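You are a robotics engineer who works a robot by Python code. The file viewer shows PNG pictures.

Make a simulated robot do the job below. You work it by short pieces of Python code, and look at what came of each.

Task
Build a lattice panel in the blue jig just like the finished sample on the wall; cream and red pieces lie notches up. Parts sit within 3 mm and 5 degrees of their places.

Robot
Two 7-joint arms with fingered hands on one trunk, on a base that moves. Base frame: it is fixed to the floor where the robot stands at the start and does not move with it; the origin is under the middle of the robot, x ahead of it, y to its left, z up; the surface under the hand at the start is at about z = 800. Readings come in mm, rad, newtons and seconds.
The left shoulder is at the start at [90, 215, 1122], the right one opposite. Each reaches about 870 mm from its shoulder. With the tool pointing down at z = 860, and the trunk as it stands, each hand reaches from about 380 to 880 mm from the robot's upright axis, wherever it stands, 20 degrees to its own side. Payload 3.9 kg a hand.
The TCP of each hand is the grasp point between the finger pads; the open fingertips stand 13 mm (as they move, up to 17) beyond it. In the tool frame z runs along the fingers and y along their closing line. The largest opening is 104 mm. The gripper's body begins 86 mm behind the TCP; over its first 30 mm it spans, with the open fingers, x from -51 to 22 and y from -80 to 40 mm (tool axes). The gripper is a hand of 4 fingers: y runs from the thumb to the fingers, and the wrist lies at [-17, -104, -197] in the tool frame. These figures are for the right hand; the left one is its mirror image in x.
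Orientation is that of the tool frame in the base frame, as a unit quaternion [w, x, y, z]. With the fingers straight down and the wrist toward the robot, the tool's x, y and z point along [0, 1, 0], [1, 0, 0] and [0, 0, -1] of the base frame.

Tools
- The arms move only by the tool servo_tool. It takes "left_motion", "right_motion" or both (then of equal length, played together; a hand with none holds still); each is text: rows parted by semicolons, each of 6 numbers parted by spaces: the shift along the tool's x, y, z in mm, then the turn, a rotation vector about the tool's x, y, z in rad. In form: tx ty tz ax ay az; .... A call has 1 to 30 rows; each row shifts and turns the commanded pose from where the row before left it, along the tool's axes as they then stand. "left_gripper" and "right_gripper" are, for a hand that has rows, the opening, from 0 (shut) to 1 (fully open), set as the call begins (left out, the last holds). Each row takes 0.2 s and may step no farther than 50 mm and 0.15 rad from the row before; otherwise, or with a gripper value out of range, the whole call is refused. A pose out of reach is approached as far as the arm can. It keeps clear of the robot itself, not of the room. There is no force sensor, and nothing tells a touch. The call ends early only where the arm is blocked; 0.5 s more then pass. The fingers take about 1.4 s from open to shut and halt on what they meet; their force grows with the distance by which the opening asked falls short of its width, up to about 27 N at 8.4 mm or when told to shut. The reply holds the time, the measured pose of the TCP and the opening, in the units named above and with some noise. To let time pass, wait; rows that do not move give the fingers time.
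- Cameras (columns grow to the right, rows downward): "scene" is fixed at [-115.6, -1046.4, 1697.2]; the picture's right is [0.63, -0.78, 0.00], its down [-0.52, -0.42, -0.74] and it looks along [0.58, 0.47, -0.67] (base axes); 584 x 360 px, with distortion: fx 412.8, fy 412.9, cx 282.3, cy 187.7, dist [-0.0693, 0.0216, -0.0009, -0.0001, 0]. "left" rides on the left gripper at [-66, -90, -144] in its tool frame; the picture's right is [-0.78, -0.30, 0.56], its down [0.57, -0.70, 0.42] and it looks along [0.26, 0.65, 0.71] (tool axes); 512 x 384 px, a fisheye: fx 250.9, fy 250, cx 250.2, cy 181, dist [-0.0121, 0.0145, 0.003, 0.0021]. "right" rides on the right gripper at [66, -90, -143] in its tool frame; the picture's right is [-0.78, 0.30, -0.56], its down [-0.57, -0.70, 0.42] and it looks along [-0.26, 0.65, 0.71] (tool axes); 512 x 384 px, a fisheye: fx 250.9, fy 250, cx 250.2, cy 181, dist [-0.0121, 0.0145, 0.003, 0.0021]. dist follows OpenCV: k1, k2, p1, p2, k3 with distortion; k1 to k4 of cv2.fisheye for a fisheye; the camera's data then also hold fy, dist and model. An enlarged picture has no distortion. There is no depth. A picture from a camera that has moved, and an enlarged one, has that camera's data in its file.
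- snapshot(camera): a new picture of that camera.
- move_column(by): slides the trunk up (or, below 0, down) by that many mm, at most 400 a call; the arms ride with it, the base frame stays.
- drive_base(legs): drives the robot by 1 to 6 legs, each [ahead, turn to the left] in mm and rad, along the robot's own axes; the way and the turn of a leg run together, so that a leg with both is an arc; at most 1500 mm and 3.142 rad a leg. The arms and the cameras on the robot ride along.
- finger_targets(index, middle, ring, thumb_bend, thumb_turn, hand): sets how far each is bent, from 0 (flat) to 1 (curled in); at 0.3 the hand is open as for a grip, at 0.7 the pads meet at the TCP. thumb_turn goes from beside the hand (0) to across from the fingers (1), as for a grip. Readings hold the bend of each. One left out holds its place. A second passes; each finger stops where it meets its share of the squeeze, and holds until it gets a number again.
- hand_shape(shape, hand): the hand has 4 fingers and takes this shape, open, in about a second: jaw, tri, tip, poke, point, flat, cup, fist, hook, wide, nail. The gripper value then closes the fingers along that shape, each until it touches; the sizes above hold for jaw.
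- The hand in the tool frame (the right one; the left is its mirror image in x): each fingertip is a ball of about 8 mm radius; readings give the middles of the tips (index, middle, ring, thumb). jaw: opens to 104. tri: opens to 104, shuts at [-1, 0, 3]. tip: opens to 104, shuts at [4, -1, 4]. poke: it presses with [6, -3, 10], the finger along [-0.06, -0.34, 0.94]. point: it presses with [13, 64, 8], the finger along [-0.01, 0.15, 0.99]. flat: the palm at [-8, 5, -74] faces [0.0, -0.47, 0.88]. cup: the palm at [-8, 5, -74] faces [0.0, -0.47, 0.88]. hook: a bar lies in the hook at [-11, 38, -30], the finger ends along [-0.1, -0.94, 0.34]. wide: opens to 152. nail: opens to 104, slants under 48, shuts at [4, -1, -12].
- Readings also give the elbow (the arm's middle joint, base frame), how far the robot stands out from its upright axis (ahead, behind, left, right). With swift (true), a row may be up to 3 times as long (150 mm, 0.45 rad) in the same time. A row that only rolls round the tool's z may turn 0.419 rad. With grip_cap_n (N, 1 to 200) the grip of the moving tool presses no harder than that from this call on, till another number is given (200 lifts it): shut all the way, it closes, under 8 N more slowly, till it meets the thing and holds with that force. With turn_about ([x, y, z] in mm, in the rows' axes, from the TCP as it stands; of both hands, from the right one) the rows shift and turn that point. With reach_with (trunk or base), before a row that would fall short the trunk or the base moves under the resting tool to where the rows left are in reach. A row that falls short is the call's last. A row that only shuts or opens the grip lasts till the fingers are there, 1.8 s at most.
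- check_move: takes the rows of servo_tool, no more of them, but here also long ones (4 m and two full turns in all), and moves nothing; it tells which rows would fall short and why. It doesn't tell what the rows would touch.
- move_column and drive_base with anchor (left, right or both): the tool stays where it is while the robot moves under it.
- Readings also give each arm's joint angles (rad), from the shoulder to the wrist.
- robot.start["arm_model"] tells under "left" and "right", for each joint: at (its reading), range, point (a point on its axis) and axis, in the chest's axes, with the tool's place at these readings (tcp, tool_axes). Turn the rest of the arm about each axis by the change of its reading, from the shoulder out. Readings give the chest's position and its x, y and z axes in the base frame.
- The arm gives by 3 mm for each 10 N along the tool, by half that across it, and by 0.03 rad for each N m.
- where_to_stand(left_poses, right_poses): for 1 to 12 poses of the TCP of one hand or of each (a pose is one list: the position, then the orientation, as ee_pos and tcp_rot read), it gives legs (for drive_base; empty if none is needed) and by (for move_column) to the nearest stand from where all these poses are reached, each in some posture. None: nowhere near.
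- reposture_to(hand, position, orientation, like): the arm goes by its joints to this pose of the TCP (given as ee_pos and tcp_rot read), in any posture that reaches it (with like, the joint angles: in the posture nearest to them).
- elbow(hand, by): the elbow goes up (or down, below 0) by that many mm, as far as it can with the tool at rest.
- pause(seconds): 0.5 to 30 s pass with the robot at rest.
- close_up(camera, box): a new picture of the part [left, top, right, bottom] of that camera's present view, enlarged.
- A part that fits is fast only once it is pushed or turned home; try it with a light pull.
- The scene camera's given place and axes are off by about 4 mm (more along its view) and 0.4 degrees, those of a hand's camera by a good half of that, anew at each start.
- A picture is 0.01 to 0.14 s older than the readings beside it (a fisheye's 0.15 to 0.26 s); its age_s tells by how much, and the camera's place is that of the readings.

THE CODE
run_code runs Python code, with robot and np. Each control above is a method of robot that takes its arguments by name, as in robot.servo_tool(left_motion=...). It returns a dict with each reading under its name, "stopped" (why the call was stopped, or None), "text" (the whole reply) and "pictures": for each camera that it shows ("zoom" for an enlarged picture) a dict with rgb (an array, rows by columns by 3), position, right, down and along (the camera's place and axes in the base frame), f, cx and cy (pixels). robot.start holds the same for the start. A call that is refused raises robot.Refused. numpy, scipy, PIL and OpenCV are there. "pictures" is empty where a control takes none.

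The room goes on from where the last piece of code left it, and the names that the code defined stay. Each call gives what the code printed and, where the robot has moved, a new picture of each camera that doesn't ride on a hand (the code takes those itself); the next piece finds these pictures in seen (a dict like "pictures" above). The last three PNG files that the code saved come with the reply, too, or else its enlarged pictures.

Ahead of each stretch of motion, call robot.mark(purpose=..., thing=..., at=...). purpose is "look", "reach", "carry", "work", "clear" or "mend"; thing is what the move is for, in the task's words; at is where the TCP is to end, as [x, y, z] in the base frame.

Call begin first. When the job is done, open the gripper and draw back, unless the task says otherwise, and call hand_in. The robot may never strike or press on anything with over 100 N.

Request:
begin()

```text
The code runs in /workdir/runs/start0.
clock: 0.0
left_ee_pos: [609.1, 5.3, 1133.0]
left_tcp_rot: [0.0, 0.708, 0.707, 0.0]
left_finger_gap: 103.8
left_shape: jaw
left_bend: [0.3, 0.3, 0.3, 0.3, 0.98]
left_fingertips: [[-12.5, 59.4, 2.5], [11.1, 61.1, 3.7], [35.6, 60.0, -0.5], [-0.6, -59.9, 1.6]]
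left_joint angles: [1.84, 0.829, -1.161, 1.326, -1.772, 1.517, -2.246]
left_elbow: [339.5, 306.3, 1235.9]
right_ee_pos: [410.6, -387.9, 1113.4]
right_tcp_rot: [0.0, 0.707, 0.707, -0.001]
right_finger_gap: 103.6
right_shape: jaw
right_bend: [0.3, 0.3, 0.3, 0.3, 0.98]
right_fingertips: [[12.6, 59.5, 2.6], [-11.8, 59.9, 3.8], [-35.0, 59.3, 0.3], [-0.5, -60.0, 1.1]]
right_joint angles: [0.25, 1.162, 0.672, 2.323, 1.405, -2.009, 0.56]
right_elbow: [138.2, -492.8, 1011.8]
trunk travel left (down, up): [-550.0, 390.0]
robot x, y, heading: [2.9, 2.2, 0.001]
stands out: [687.0, 235.0, 378.0, 570.0]
chest position: [-0.1, 0.5, 1097.2]
chest axes: [[1.0, 0.0, -0.0002], [0.0, 1.0, 0.0001], [0.0002, -0.0001, 1.0]]
at 0 s; pictures: scene
```

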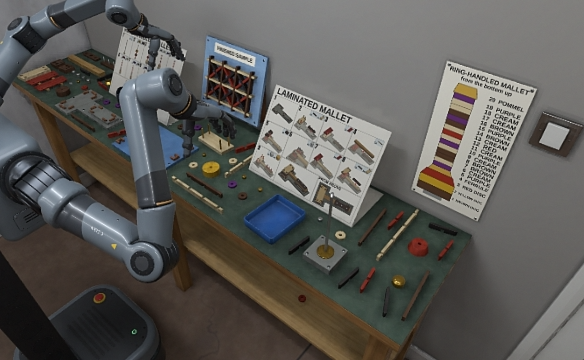

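```python
from PIL import Image
import cv2, json
def save(p,name,scale=1):
    im=Image.fromarray(np.asarray(p['rgb']).astype(np.uint8))
    if scale!=1: im=im.resize((int(im.width*scale),int(im.height*scale)),Image.LANCZOS)
    im.save(name)
def meta(p): return {k:(np.round(v,4).tolist() if k!='rgb' and not isinstance(v,str) else (v.shape if k=='rgb' else v)) for k,v in p.items()}
print(robot.start.keys())
print(robot.start['arm_model'])
L0=robot.snapshot(camera='left')['pictures']['left']
R0=robot.snapshot(camera='right')['pictures']['right']
print(meta(L0));print(meta(R0))
save(L0,'L0.png',2);save(R0,'R0.png',2)
z=robot.close_up(camera='scene',box=[190,25,290,135])['pictures']['zoom']; print(meta(z)); save(z,'z0.png')
```

```text
dict_keys(['stopped', 'text', 'clock', 'left_ee_pos', 'left_tcp_rot', 'left_finger_gap', 'left_shape', 'left_bend', 'left_fingertips', 'left_joint angles', 'left_elbow', 'right_ee_pos', 'right_tcp_rot', 'right_finger_gap', 'right_shape', 'right_bend', 'right_fingertips', 'right_joint angles', 'right_elbow', 'trunk travel left (down, up)', 'robot x, y, heading', 'stands out', 'chest position', 'chest axes', 'pictures', 'arm_model'])
{'left': {'at': [1.8394, 0.82816, -1.16047, 1.32715, -1.77133, 1.51582, -2.24537], 'range': [[-1.15192, 2.96706], [-0.40143, 2.56563], [-2.56563, 2.56563], [0.03491, 2.51327], [-2.86234, 2.86234], [-2.00713, 2.00713], [-3.00197, 3.00197]], 'point': [[69.8, 153.7, 0.1], [89.6, 215.5, 24.9], [161.8, 251.4, 56.8], [340.5, 308.1, 138.8], [420.0, 241.5, 183.9], [504.5, 22.3, 231.9], [537.6, 22.3, 188.0]], 'axis': [[0.0001, -0.9554, -0.2954], [-0.2656, -0.2848, 0.9211], [-0.8327, -0.4138, -0.3681], [0.4374, -0.0838, -0.8954], [-0.5305, 0.7799, -0.3321], [0.6245, 0.6245, 0.4691], [-0.6015, 0.0014, 0.7988]], 'slides': [False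, False, False, False, False, False, False], 'tcp': [608.9, 5.2, 35.4], 'tool_axes': [[0.001, 1.0, -0.0011], [1.0, -0.001, -0.0003], [-0.0003, -0.0011, -1.0]]}, 'right': {'at': [0.24993, 1.16221, 0.67248, 2.32303, 1.40482, -2.00835, 0.55955], 'range': [[-1.15192, 2.96706], [-0.40143, 2.56563], [-2.56563, 2.56563], [0.03491, 2.51327], [-2.86234, 2.86234], [-2.00713, 2.00713], [-3.00197, 3.00197]], 'point': [[69.8, -153.4, 0.1], [74.9, -222.7, 0.7], [88.9, -301.8, -32.1], [140.5, -492.2, -86.4], [196.1, -463.5, 7.8], [305.2, -404.2, 212.9], [338.3, -404.2, 169.0]], 'axis': [[-0.0001, -0.9553, 0.2956], [-0.9689, -0.0731, -0.2365], [0.161, -0.9118, -0.3778], [-0.7505, -0.3617, 0.553], [0.3579, 0.481, 0.8003], [0.4239, -0.8474, 0.3197], [0.6019, -0.0001, -0.7986]], 'slides': [False, False, False, False, False, False, False], 'tcp': [409.7, -387.5, 16.4], 'tool_axes': [[-0.0001, 1.0, -0.0002], [1.0, 0.0001, 0.0001], [0.0001, -0.0002, -1.0]]}}
{'position': [518.0, -60.8, 1276.4], 'right': [-0.2972, -0.7759, -0.5564], 'down': [-0.7012, 0.5729, -0.4244], 'along': [0.6481, 0.264, -0.7144], 'f': 250.9, 'cx': 250.2, 'cy': 181.0, 'fy': 250.0, 'dist': [-0.0121, 0.0145, 0.003, 0.0021], 'model': 'fisheye', 'age_s': 0.223, 'rgb': (384, 512, 3)}
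{'position': [319.2, -320.0, 1257.1], 'right': [0.2962, -0.7761, 0.5566], 'down': [-0.7017, -0.5723, -0.4245], 'along': [0.648, -0.2649, -0.7142], 'f': 250.9, 'cx': 250.2, 'cy': 181.0, 'fy': 250.0, 'dist': [-0.0121, 0.0145, 0.003, 0.0021], 'model': 'fisheye', 'age_s': 0.224, 'rgb': (384, 512, 3)}
{'position': [-115.6, -1046.4, 1697.2], 'right': [0.6264, -0.7795, 0.0], 'down': [-0.5219, -0.4193, -0.7428], 'along': [0.5791, 0.4653, -0.6695], 'f': 1325.3, 'cx': 429.4, 'cy': 528.5, 'age_s': 0.087, 'rgb': (359, 584, 3)}
at 0 s; pictures: L0.png, R0.png, z0.png
```

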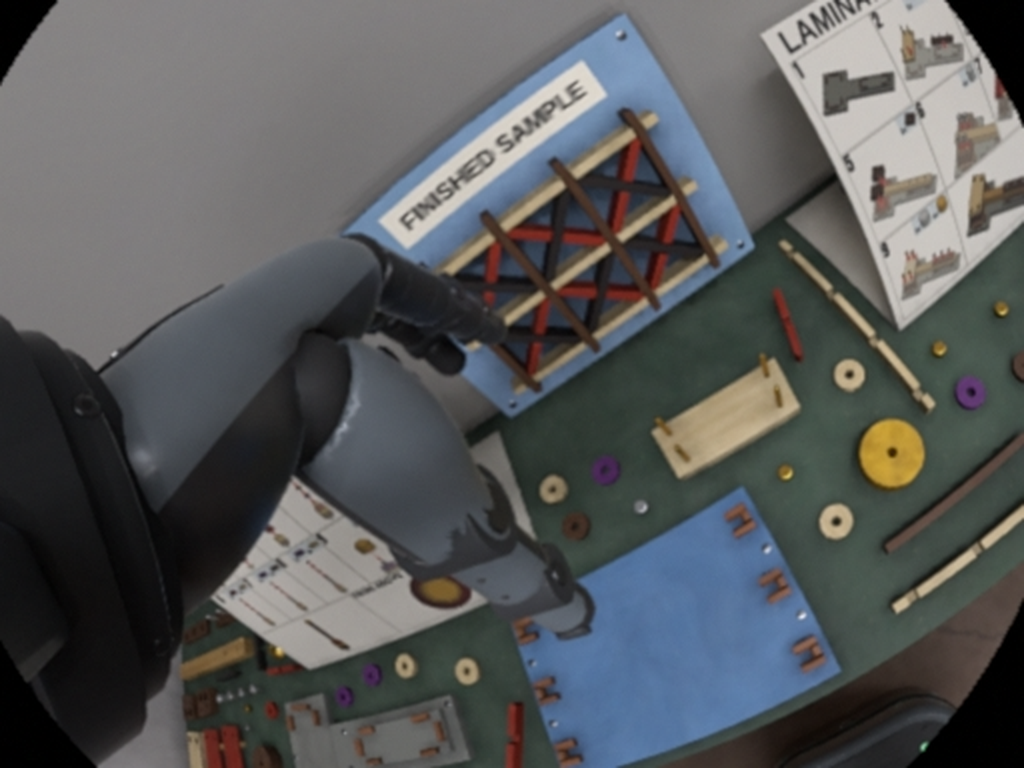

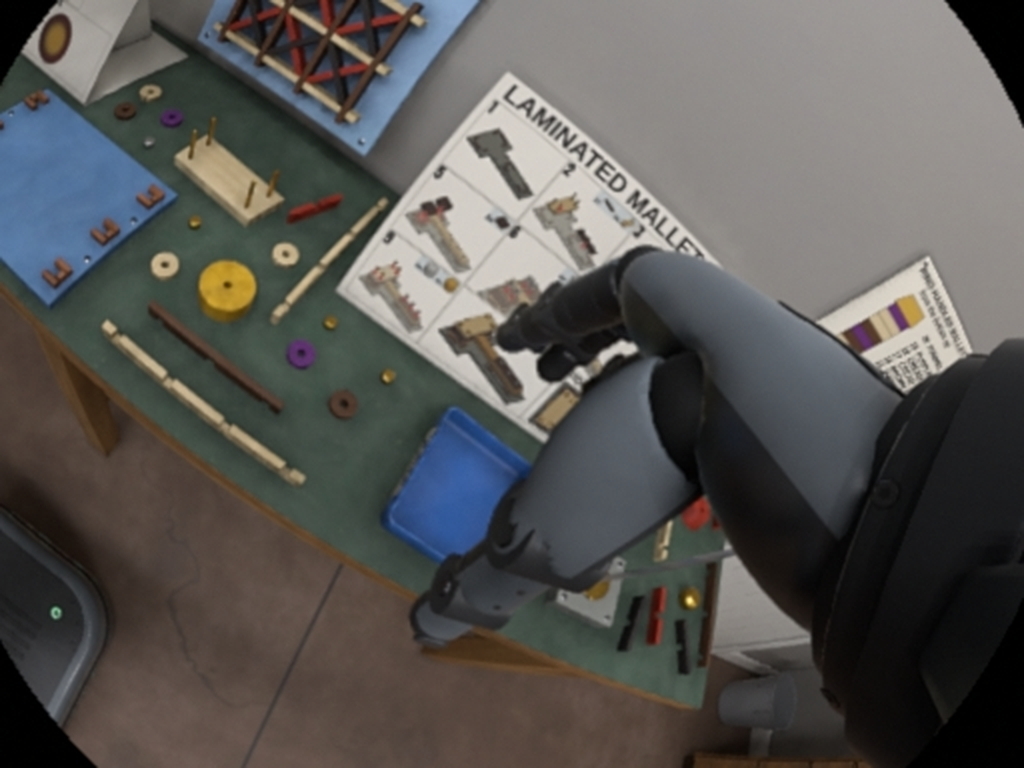

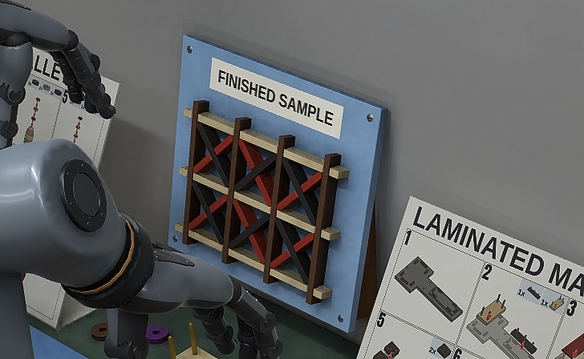

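```python
def zoom(cam,box,name=None,scale=1):
    z=robot.close_up(camera=cam,box=[int(b) for b in box])['pictures']['zoom']
    if name: save(z,name,scale)
    return z
zs1=zoom('left',[215,45,375,205],'a.png',2); print(meta(zs1))
zs2=zoom('scene',[200,55,265,120],'b.png',2); print(meta(zs2))
zs3=zoom('left',[245,235,430,384],'c.png',2); print(meta(zs3))
```

```text
{'position': [518.0, -60.8, 1276.4], 'right': [-0.2972, -0.7759, -0.5564], 'down': [-0.7012, 0.5729, -0.4244], 'along': [0.6481, 0.264, -0.7144], 'f': 658.6, 'cx': 105.6, 'cy': 442.2, 'age_s': 0.223, 'rgb': (512, 512, 3)}
{'position': [-115.6, -1046.4, 1697.2], 'right': [0.6264, -0.7795, 0.0], 'down': [-0.5219, -0.4193, -0.7428], 'along': [0.5791, 0.4653, -0.6695], 'f': 2245.3, 'cx': 564.8, 'cy': 727.7, 'age_s': 0.087, 'rgb': (359, 584, 3)}
{'position': [518.0, -60.8, 1276.4], 'right': [-0.2972, -0.7759, -0.5564], 'down': [-0.7012, 0.5729, -0.4244], 'along': [0.6481, 0.264, -0.7144], 'f': 415.4, 'cx': 10.9, 'cy': -73.7, 'age_s': 0.223, 'rgb': (512, 512, 3)}
at 0 s; pictures: a.png, b.png, c.png
```

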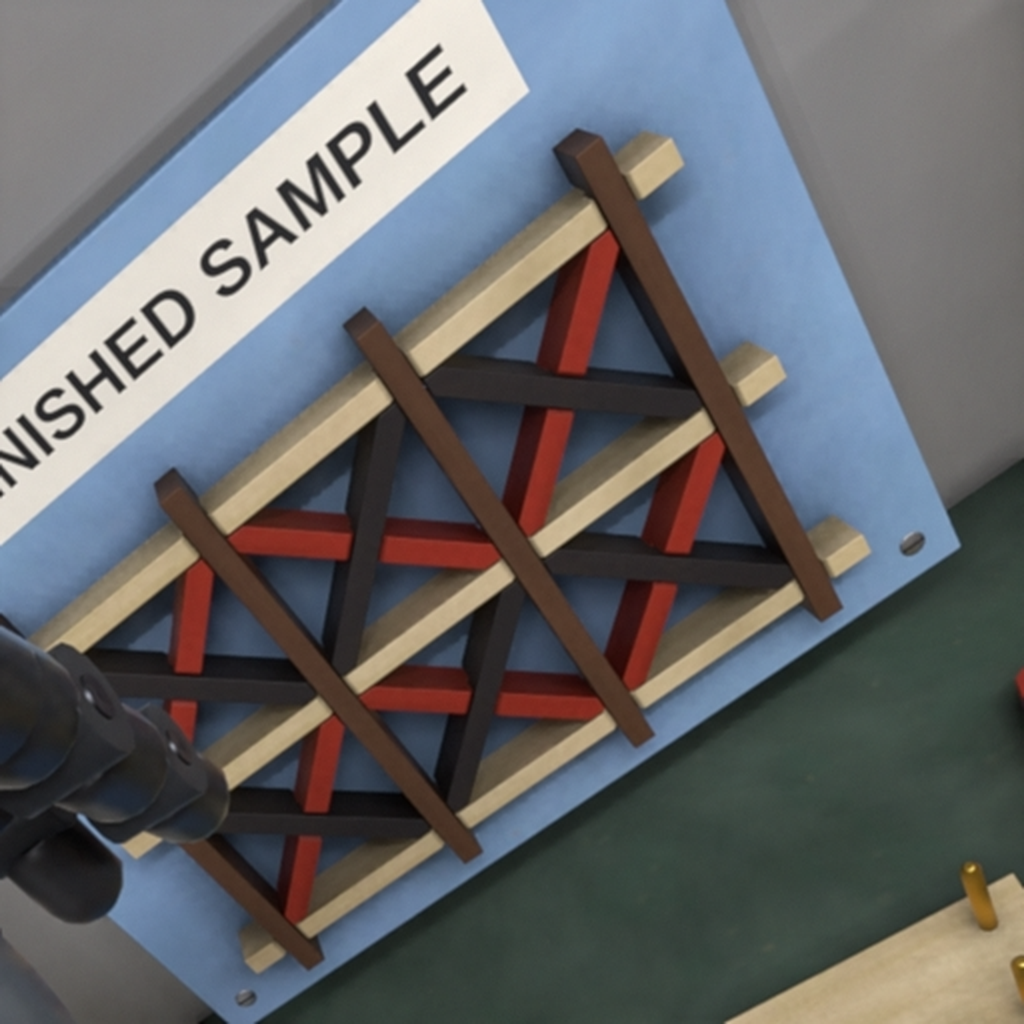

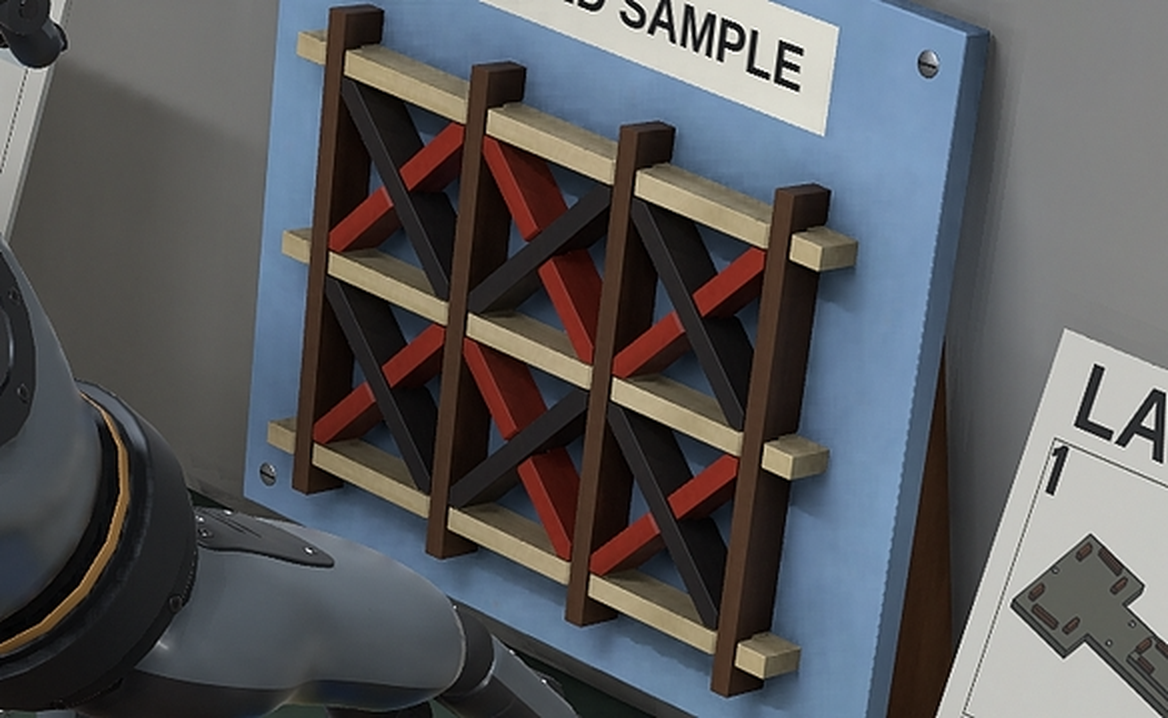

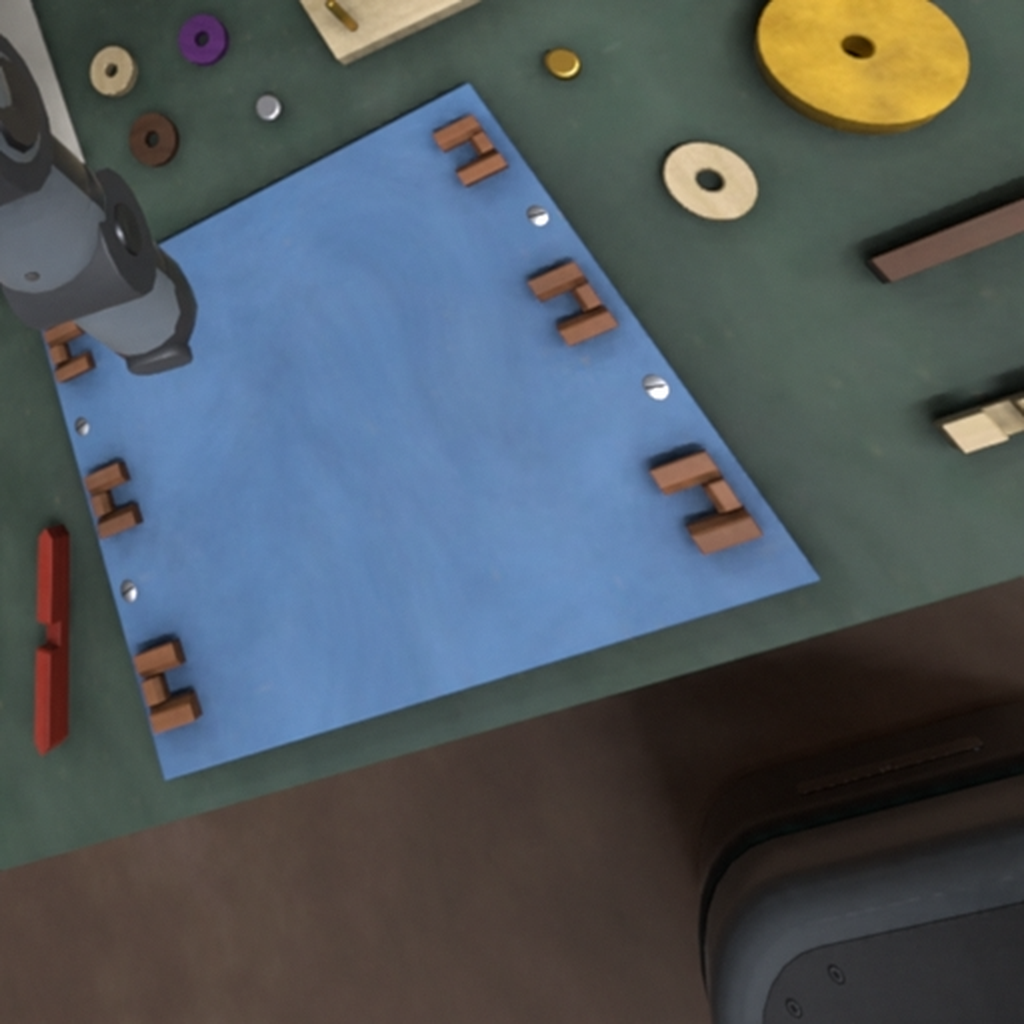

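```python
from scipy.spatial.transform import Rotation as Rot
from scipy.optimize import least_squares
from PIL import ImageDraw
def camR(p):
    M=np.array([p['right'],p['down'],p['along']],float)
    u,s,vt=np.linalg.svd(M); return u@vt
def proj(p,X):
    X=np.asarray(X,float); c=(X-np.array(p['position']))@camR(p).T
    z=np.where(np.abs(c[...,2])<1e-6,1e-6,c[...,2])
    x=c[...,0]/z;y=c[...,1]/z
    fx=p['f'];fy=p.get('fy',fx)
    if p.get('model')=='fisheye':
        r=np.hypot(c[...,0],c[...,1])+1e-9; th=np.arctan2(r,c[...,2]);k=p['dist']
        td=th*(1+k[0]*th**2+k[1]*th**4+k[2]*th**6+k[3]*th**8)
        x=c[...,0]/r*td;y=c[...,1]/r*td
    else:
        if 'dist' in p and p['dist'] is not None:
            k1,k2,p1,p2,k3=p['dist'];r2=x*x+y*y;g=1+k1*r2+k2*r2**2+k3*r2**3
            x,y=x*g+2*p1*x*y+p2*(r2+2*x*x),y*g+p1*(r2+2*y*y)+2*p2*x*y
        x=np.where(z>0,x,-1e3)
    return np.stack([fx*x+p['cx'],fy*y+p['cy']],-1)
def ray(p,uv):
    uv=np.asarray(uv,float);fx=p['f'];fy=p.get('fy',fx)
    x=(uv[...,0]-p['cx'])/fx;y=(uv[...,1]-p['cy'])/fy
    if p.get('model')=='fisheye':
        td=np.hypot(x,y)+1e-12;th=td.copy();k=p['dist']
        for _ in range(20): th=td/(1+k[0]*th**2+k[1]*th**4+k[2]*th**6+k[3]*th**8)
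        d=np.stack([np.sin(th)*x/td,np.sin(th)*y/td,np.cos(th)],-1)
    else:
        if 'dist' in p and p['dist'] is not None:
            k1,k2,p1,p2,k3=p['dist'];x0,y0=x,y
            for _ in range(20):
                r2=x*x+y*y;g=1+k1*r2+k2*r2**2+k3*r2**3
                x,y=(x0-2*p1*x*y-p2*(r2+2*x*x))/g,(y0-p1*(r2+2*y*y)-2*p2*x*y)/g
        d=np.stack([x,y,np.ones_like(x)],-1)
    d=d@camR(p);return d/np.linalg.norm(d,axis=-1,keepdims=True)
def onz(p,uv,z):
    d=ray(p,uv);o=np.array(p['position']);t=(z-o[2])/d[...,2];return o+d*t[...,None]
def ortho(ps,x0,x1,y0,y1,z,s=1.0,name=None,grid=50):
    # image: up=+x, left=+y
    if isinstance(ps,dict): ps=[ps]
    H=int((x1-x0)*s);W=int((y1-y0)*s)
    X=x1-(np.arange(H)+.5)/s;Y=y1-(np.arange(W)+.5)/s
    P=np.stack(np.broadcast_arrays(X[:,None],Y[None,:],np.array(float(z))),-1)
    out=np.zeros((H,W,3),np.uint8)
    for p in ps:
        uv=proj(p,P).astype(np.float32);h,w=p['rgb'].shape[:2]
        ok=(uv[...,0]>=0)&(uv[...,0]<=w-1)&(uv[...,1]>=0)&(uv[...,1]<=h-1)
        im=cv2.remap(np.ascontiguousarray(p['rgb']).astype(np.uint8),uv[...,0],uv[...,1],cv2.INTER_CUBIC)
        out[ok]=im[ok]
    if name:
        I=Image.fromarray(out);d=ImageDraw.Draw(I,'RGBA')
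        if grid:
            for x in np.arange(np.ceil(x0/grid)*grid,x1,grid):
                d.line([(0,(x1-x)*s),(W,(x1-x)*s)],fill=(255,255,255,50));d.text((2,(x1-x)*s-11),str(int(x)),fill=(255,255,0))
            for y in np.arange(np.ceil(y0/grid)*grid,y1,grid):
                d.line([((y1-y)*s,0),((y1-y)*s,H)],fill=(255,255,255,50));d.text(((y1-y)*s+2,2),str(int(y)),fill=(255,255,0))
        I.save(name)
    return out
S0=robot.start['pictures']['scene']
tiles=[]
for l in range(0,500,80):
    for t in range(30,340,50):
        c=onz(S0,[l+48,t+30],800)
        if 250<c[0]<900 and -1300<c[1]<1800:
            tiles.append(zoom('scene',[l,t,l+97,min(t+60,360)]))
print(len(tiles))
ST0=tiles
ortho(tiles,250,900,-1200,-100,810,1.3,'a.png');
ortho(tiles,250,900,200,1400,810,1.2,'b.png');
ortho(L0,250,900,-500,900,810,1.0,'c.png');
```

```text
23
at 0 s; pictures: a.png, b.png, c.png
```

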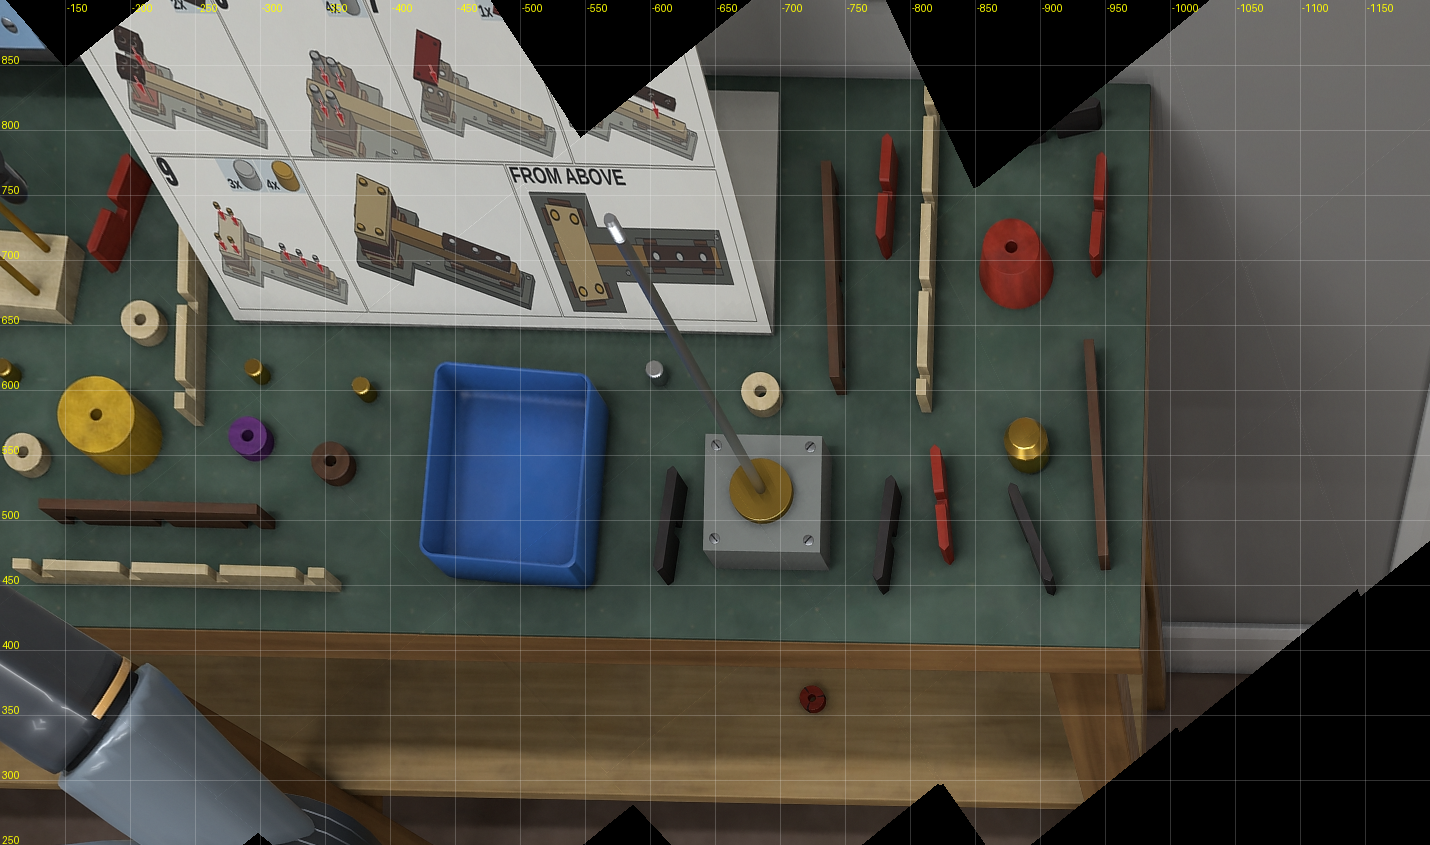

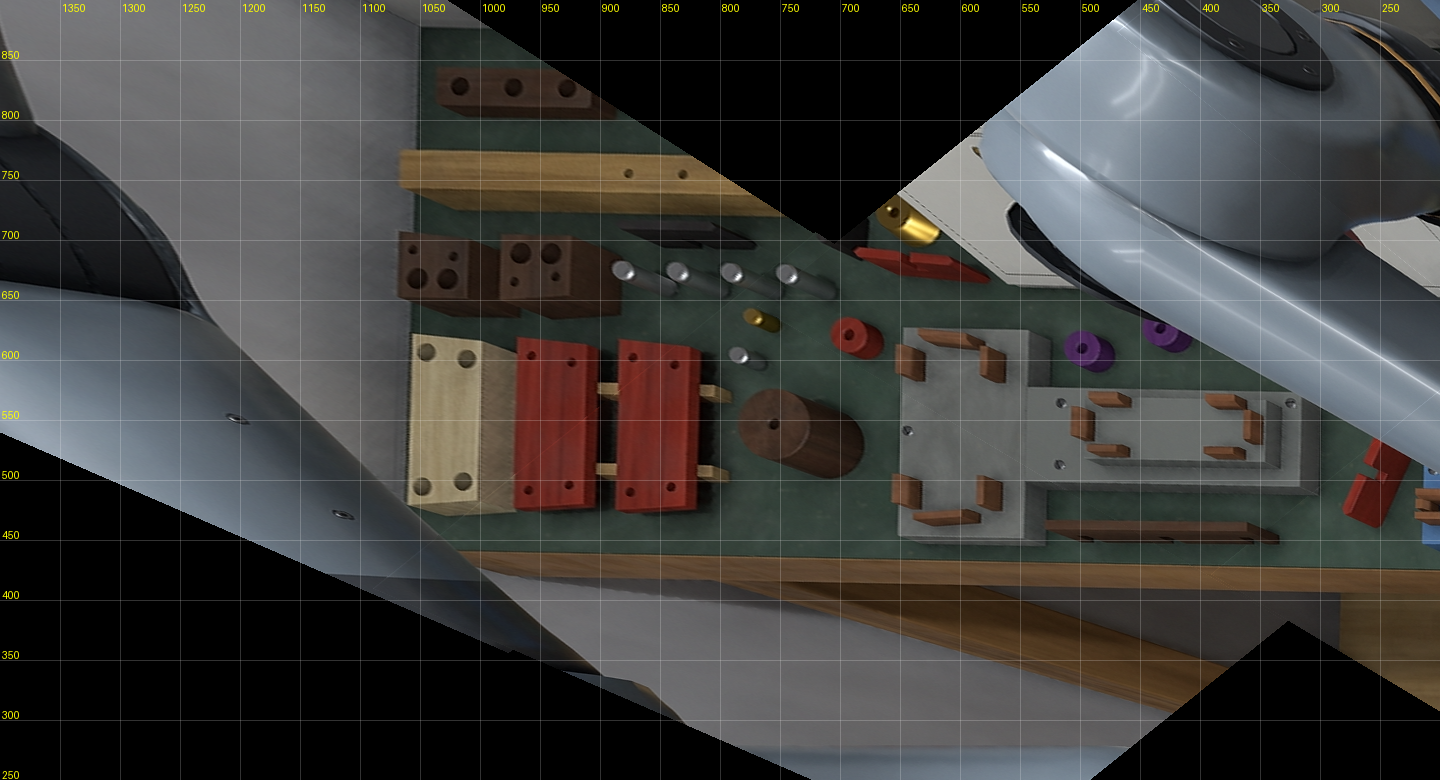

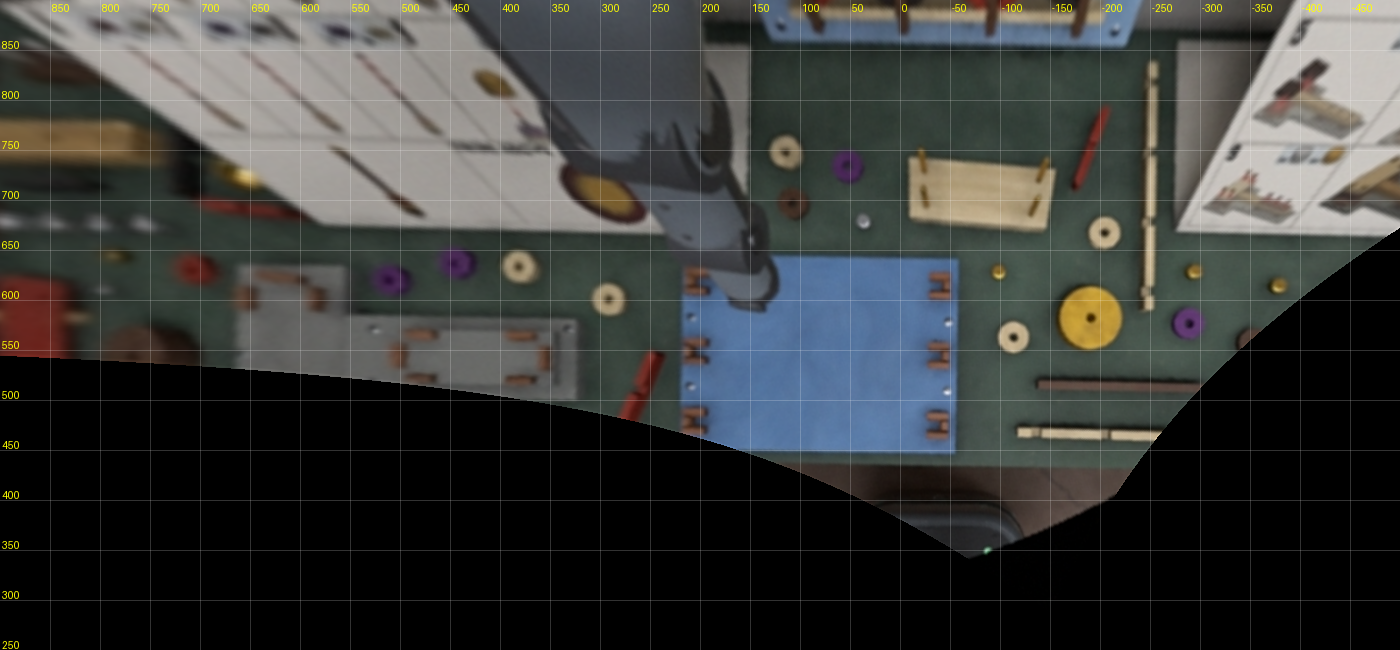

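```python
def zoom_at(cam,p,X,half,name=None,scale=1,asp=1.0):
    uv=proj(p,X);h,w=p['rgb'].shape[:2]
    l=max(0,uv[0]-half*asp);r=min(w,uv[0]+half*asp);t=max(0,uv[1]-half);b=min(h,uv[1]+half)
    return zoom(cam,[l,t,r,b],name,scale)
za=zoom_at('scene',S0,[740,750,810],30,'a.png',2,1.62)
zb=zoom_at('scene',S0,[760,-870,810],40,'b.png',2,1.62)
zc=zoom_at('left',L0,[720,720,810],45,'c.png',2)
```

```text
at 0 s; pictures: a.png, b.png, c.png
```

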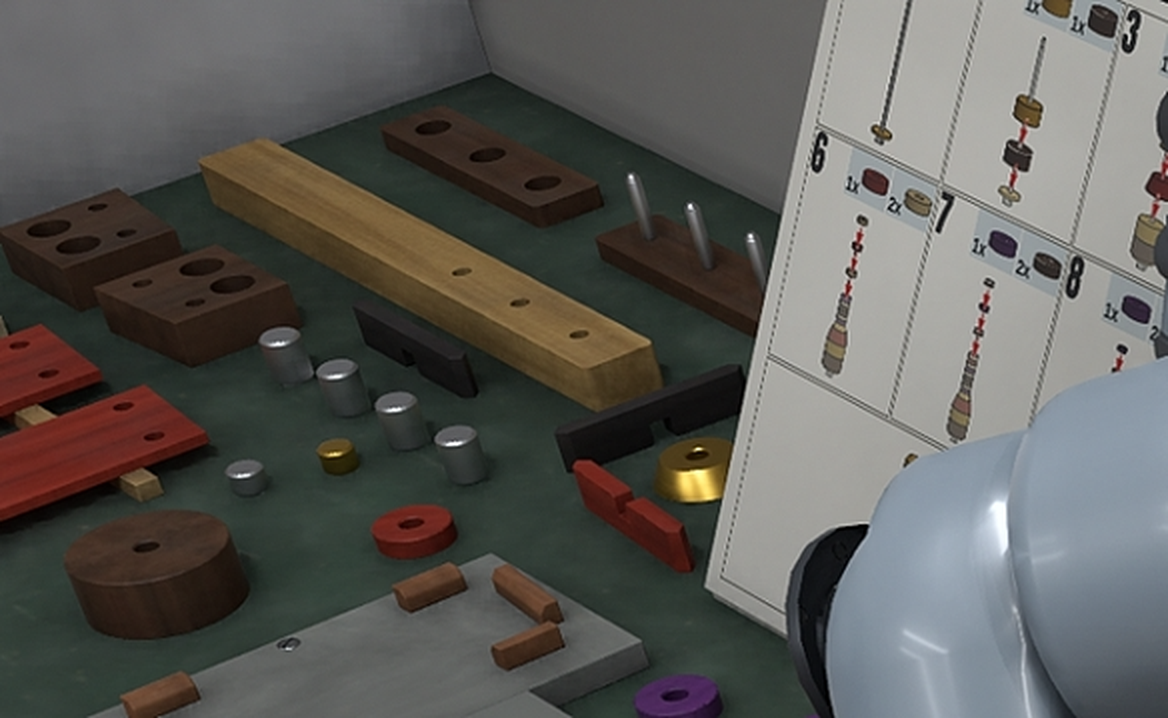

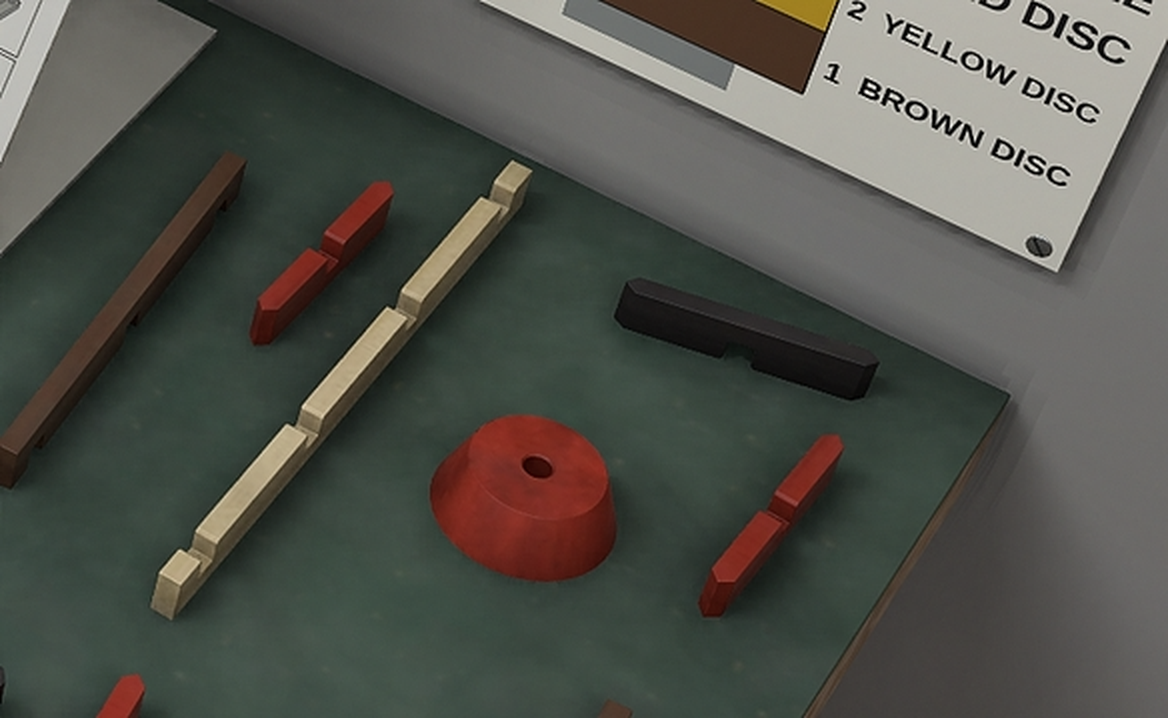

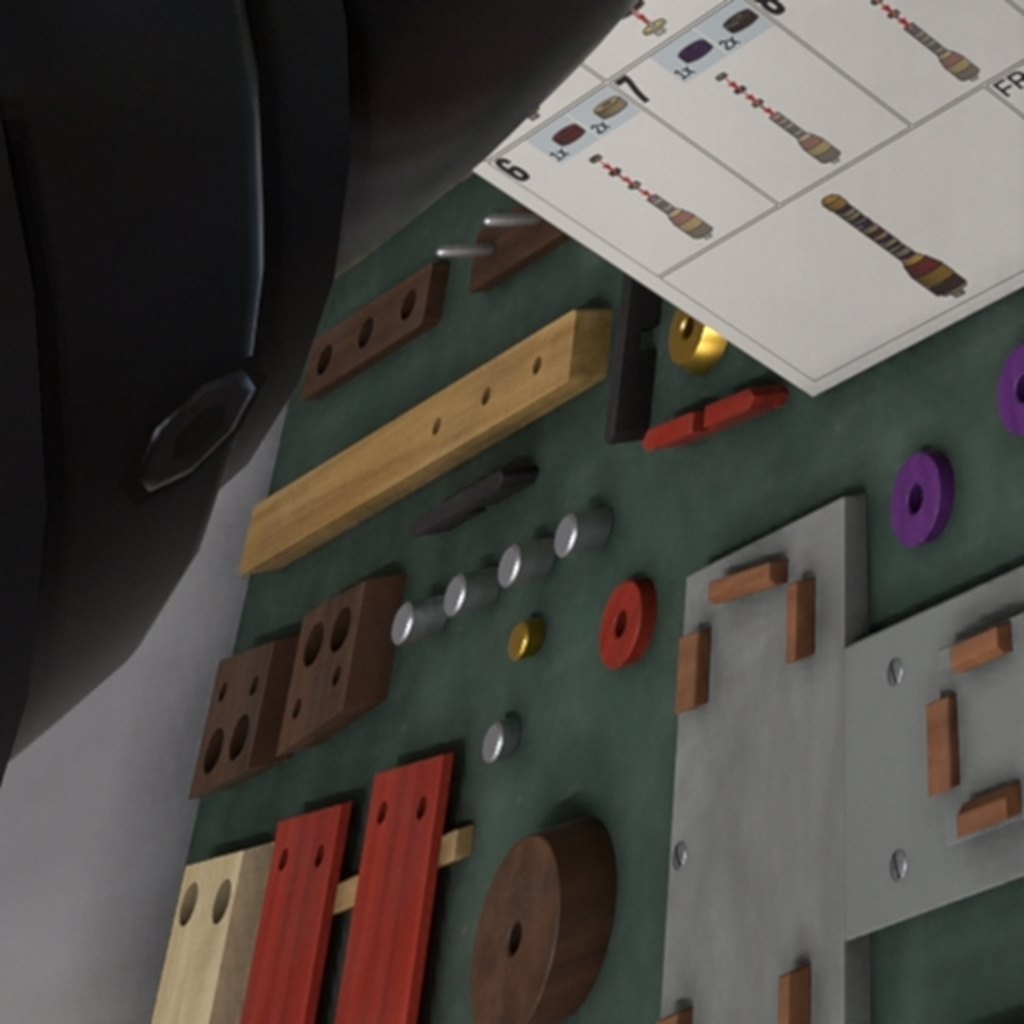

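```python
import time
for i in range(4):
    r=robot.snapshot(camera='right')
    print({k:v for k,v in r.items() if k in('clock','right_ee_pos','right_tcp_rot','right_joint angles','robot x, y, heading','chest position')}, r['pictures']['right']['position'], r['pictures']['right']['along'],r['pictures']['right']['age_s'])
print(r['text'])
z1=zoom_at('right',R0,[465,-170,810],32,'a.png',2)
z2=zoom_at('left',L0,[545,-35,810],32,'b.png',2)
z3=zoom_at('scene',S0,[490,-800,810],30,'c.png',2,1.62)
print(meta(z1),meta(z2),meta(z3))
```

```text
{} [ 319.2 -320.  1257.1] [ 0.648  -0.2649 -0.7142] 0.224
{} [ 319.2 -320.  1257.1] [ 0.648  -0.2649 -0.7142] 0.224
{} [ 319.2 -320.  1257.1] [ 0.648  -0.2649 -0.7142] 0.224
{} [ 319.2 -320.  1257.1] [ 0.648  -0.2649 -0.7142] 0.224
taken
{'position': [319.2, -320.0, 1257.1], 'right': [0.2962, -0.7761, 0.5566], 'down': [-0.7017, -0.5723, -0.4245], 'along': [0.648, -0.2649, -0.7142], 'f': 1118.5, 'cx': 1251.0, 'cy': 255.8, 'age_s': 0.224, 'rgb': (512, 512, 3)} {'position': [518.0, -60.8, 1276.4], 'right': [-0.2972, -0.7759, -0.5564], 'down': [-0.7012, 0.5729, -0.4244], 'along': [0.6481, 0.264, -0.7144], 'f': 1122.3, 'cx': -502.3, 'cy': -384.1, 'age_s': 0.223, 'rgb': (512, 512, 3)} {'position': [-115.6, -1046.4, 1697.2], 'right': [0.6264, -0.7795, 0.0], 'down': [-0.5219, -0.4193, -0.7428], 'along': [0.5791, 0.4653, -0.6695], 'f': 2412.1, 'cx': -134.5, 'cy': -364.6, 'age_s': 0.087, 'rgb': (359, 584, 3)}
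at 0 s; pictures: a.png, b.png, c.png
```

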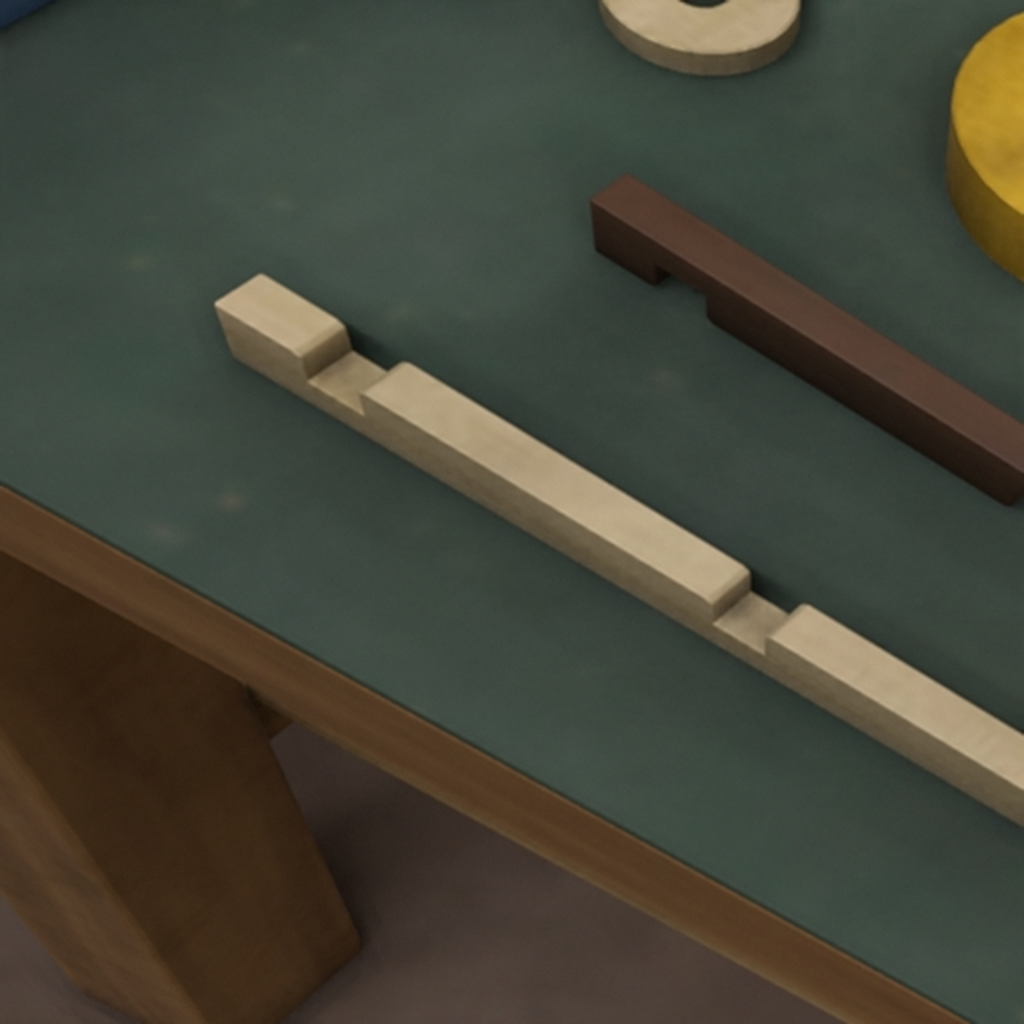

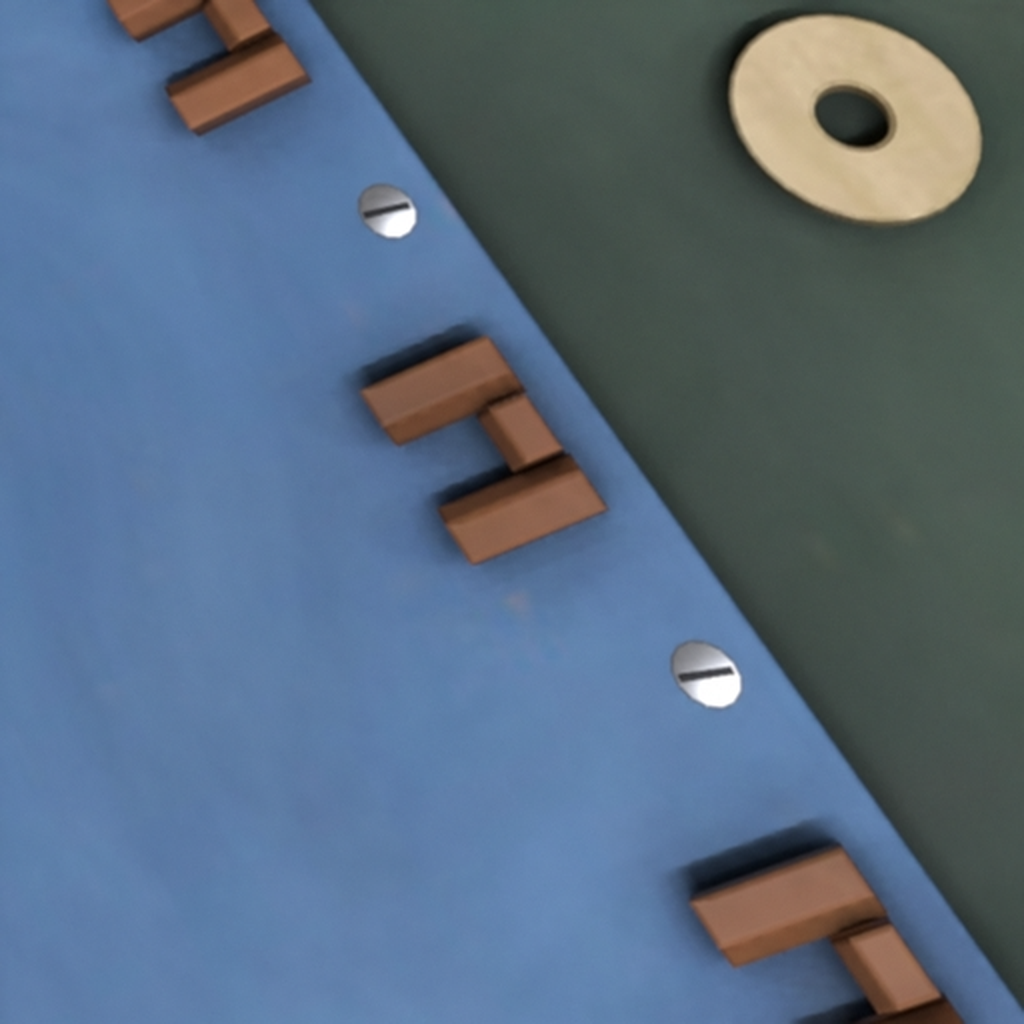

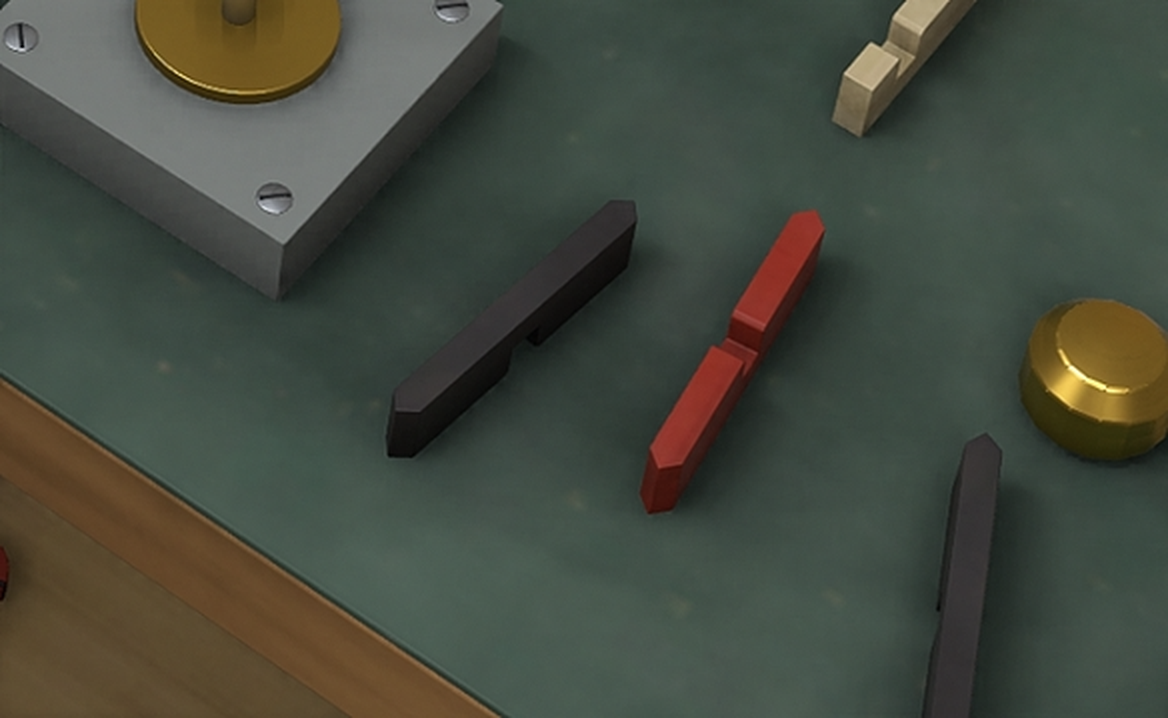

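```python
z1=zoom('scene',[0,250,178,360],'a.png',2)
tl=[zoom('left',[l,t,l+84,t+84]) for l in (230,290,350) for t in (230,300)]
ortho(tl,430,670,-80,240,808,4,'b.png',grid=20)
tr=[zoom('right',[l,t,l+84,t+84]) for l in (0,60,120) for t in (20,90,160)]
ortho(tr,430,870,-400,120,816,2.4,'c.png',grid=20)
TL0=tl;TR0=tr
```

```text
at 0 s; pictures: a.png, b.png, c.png
```

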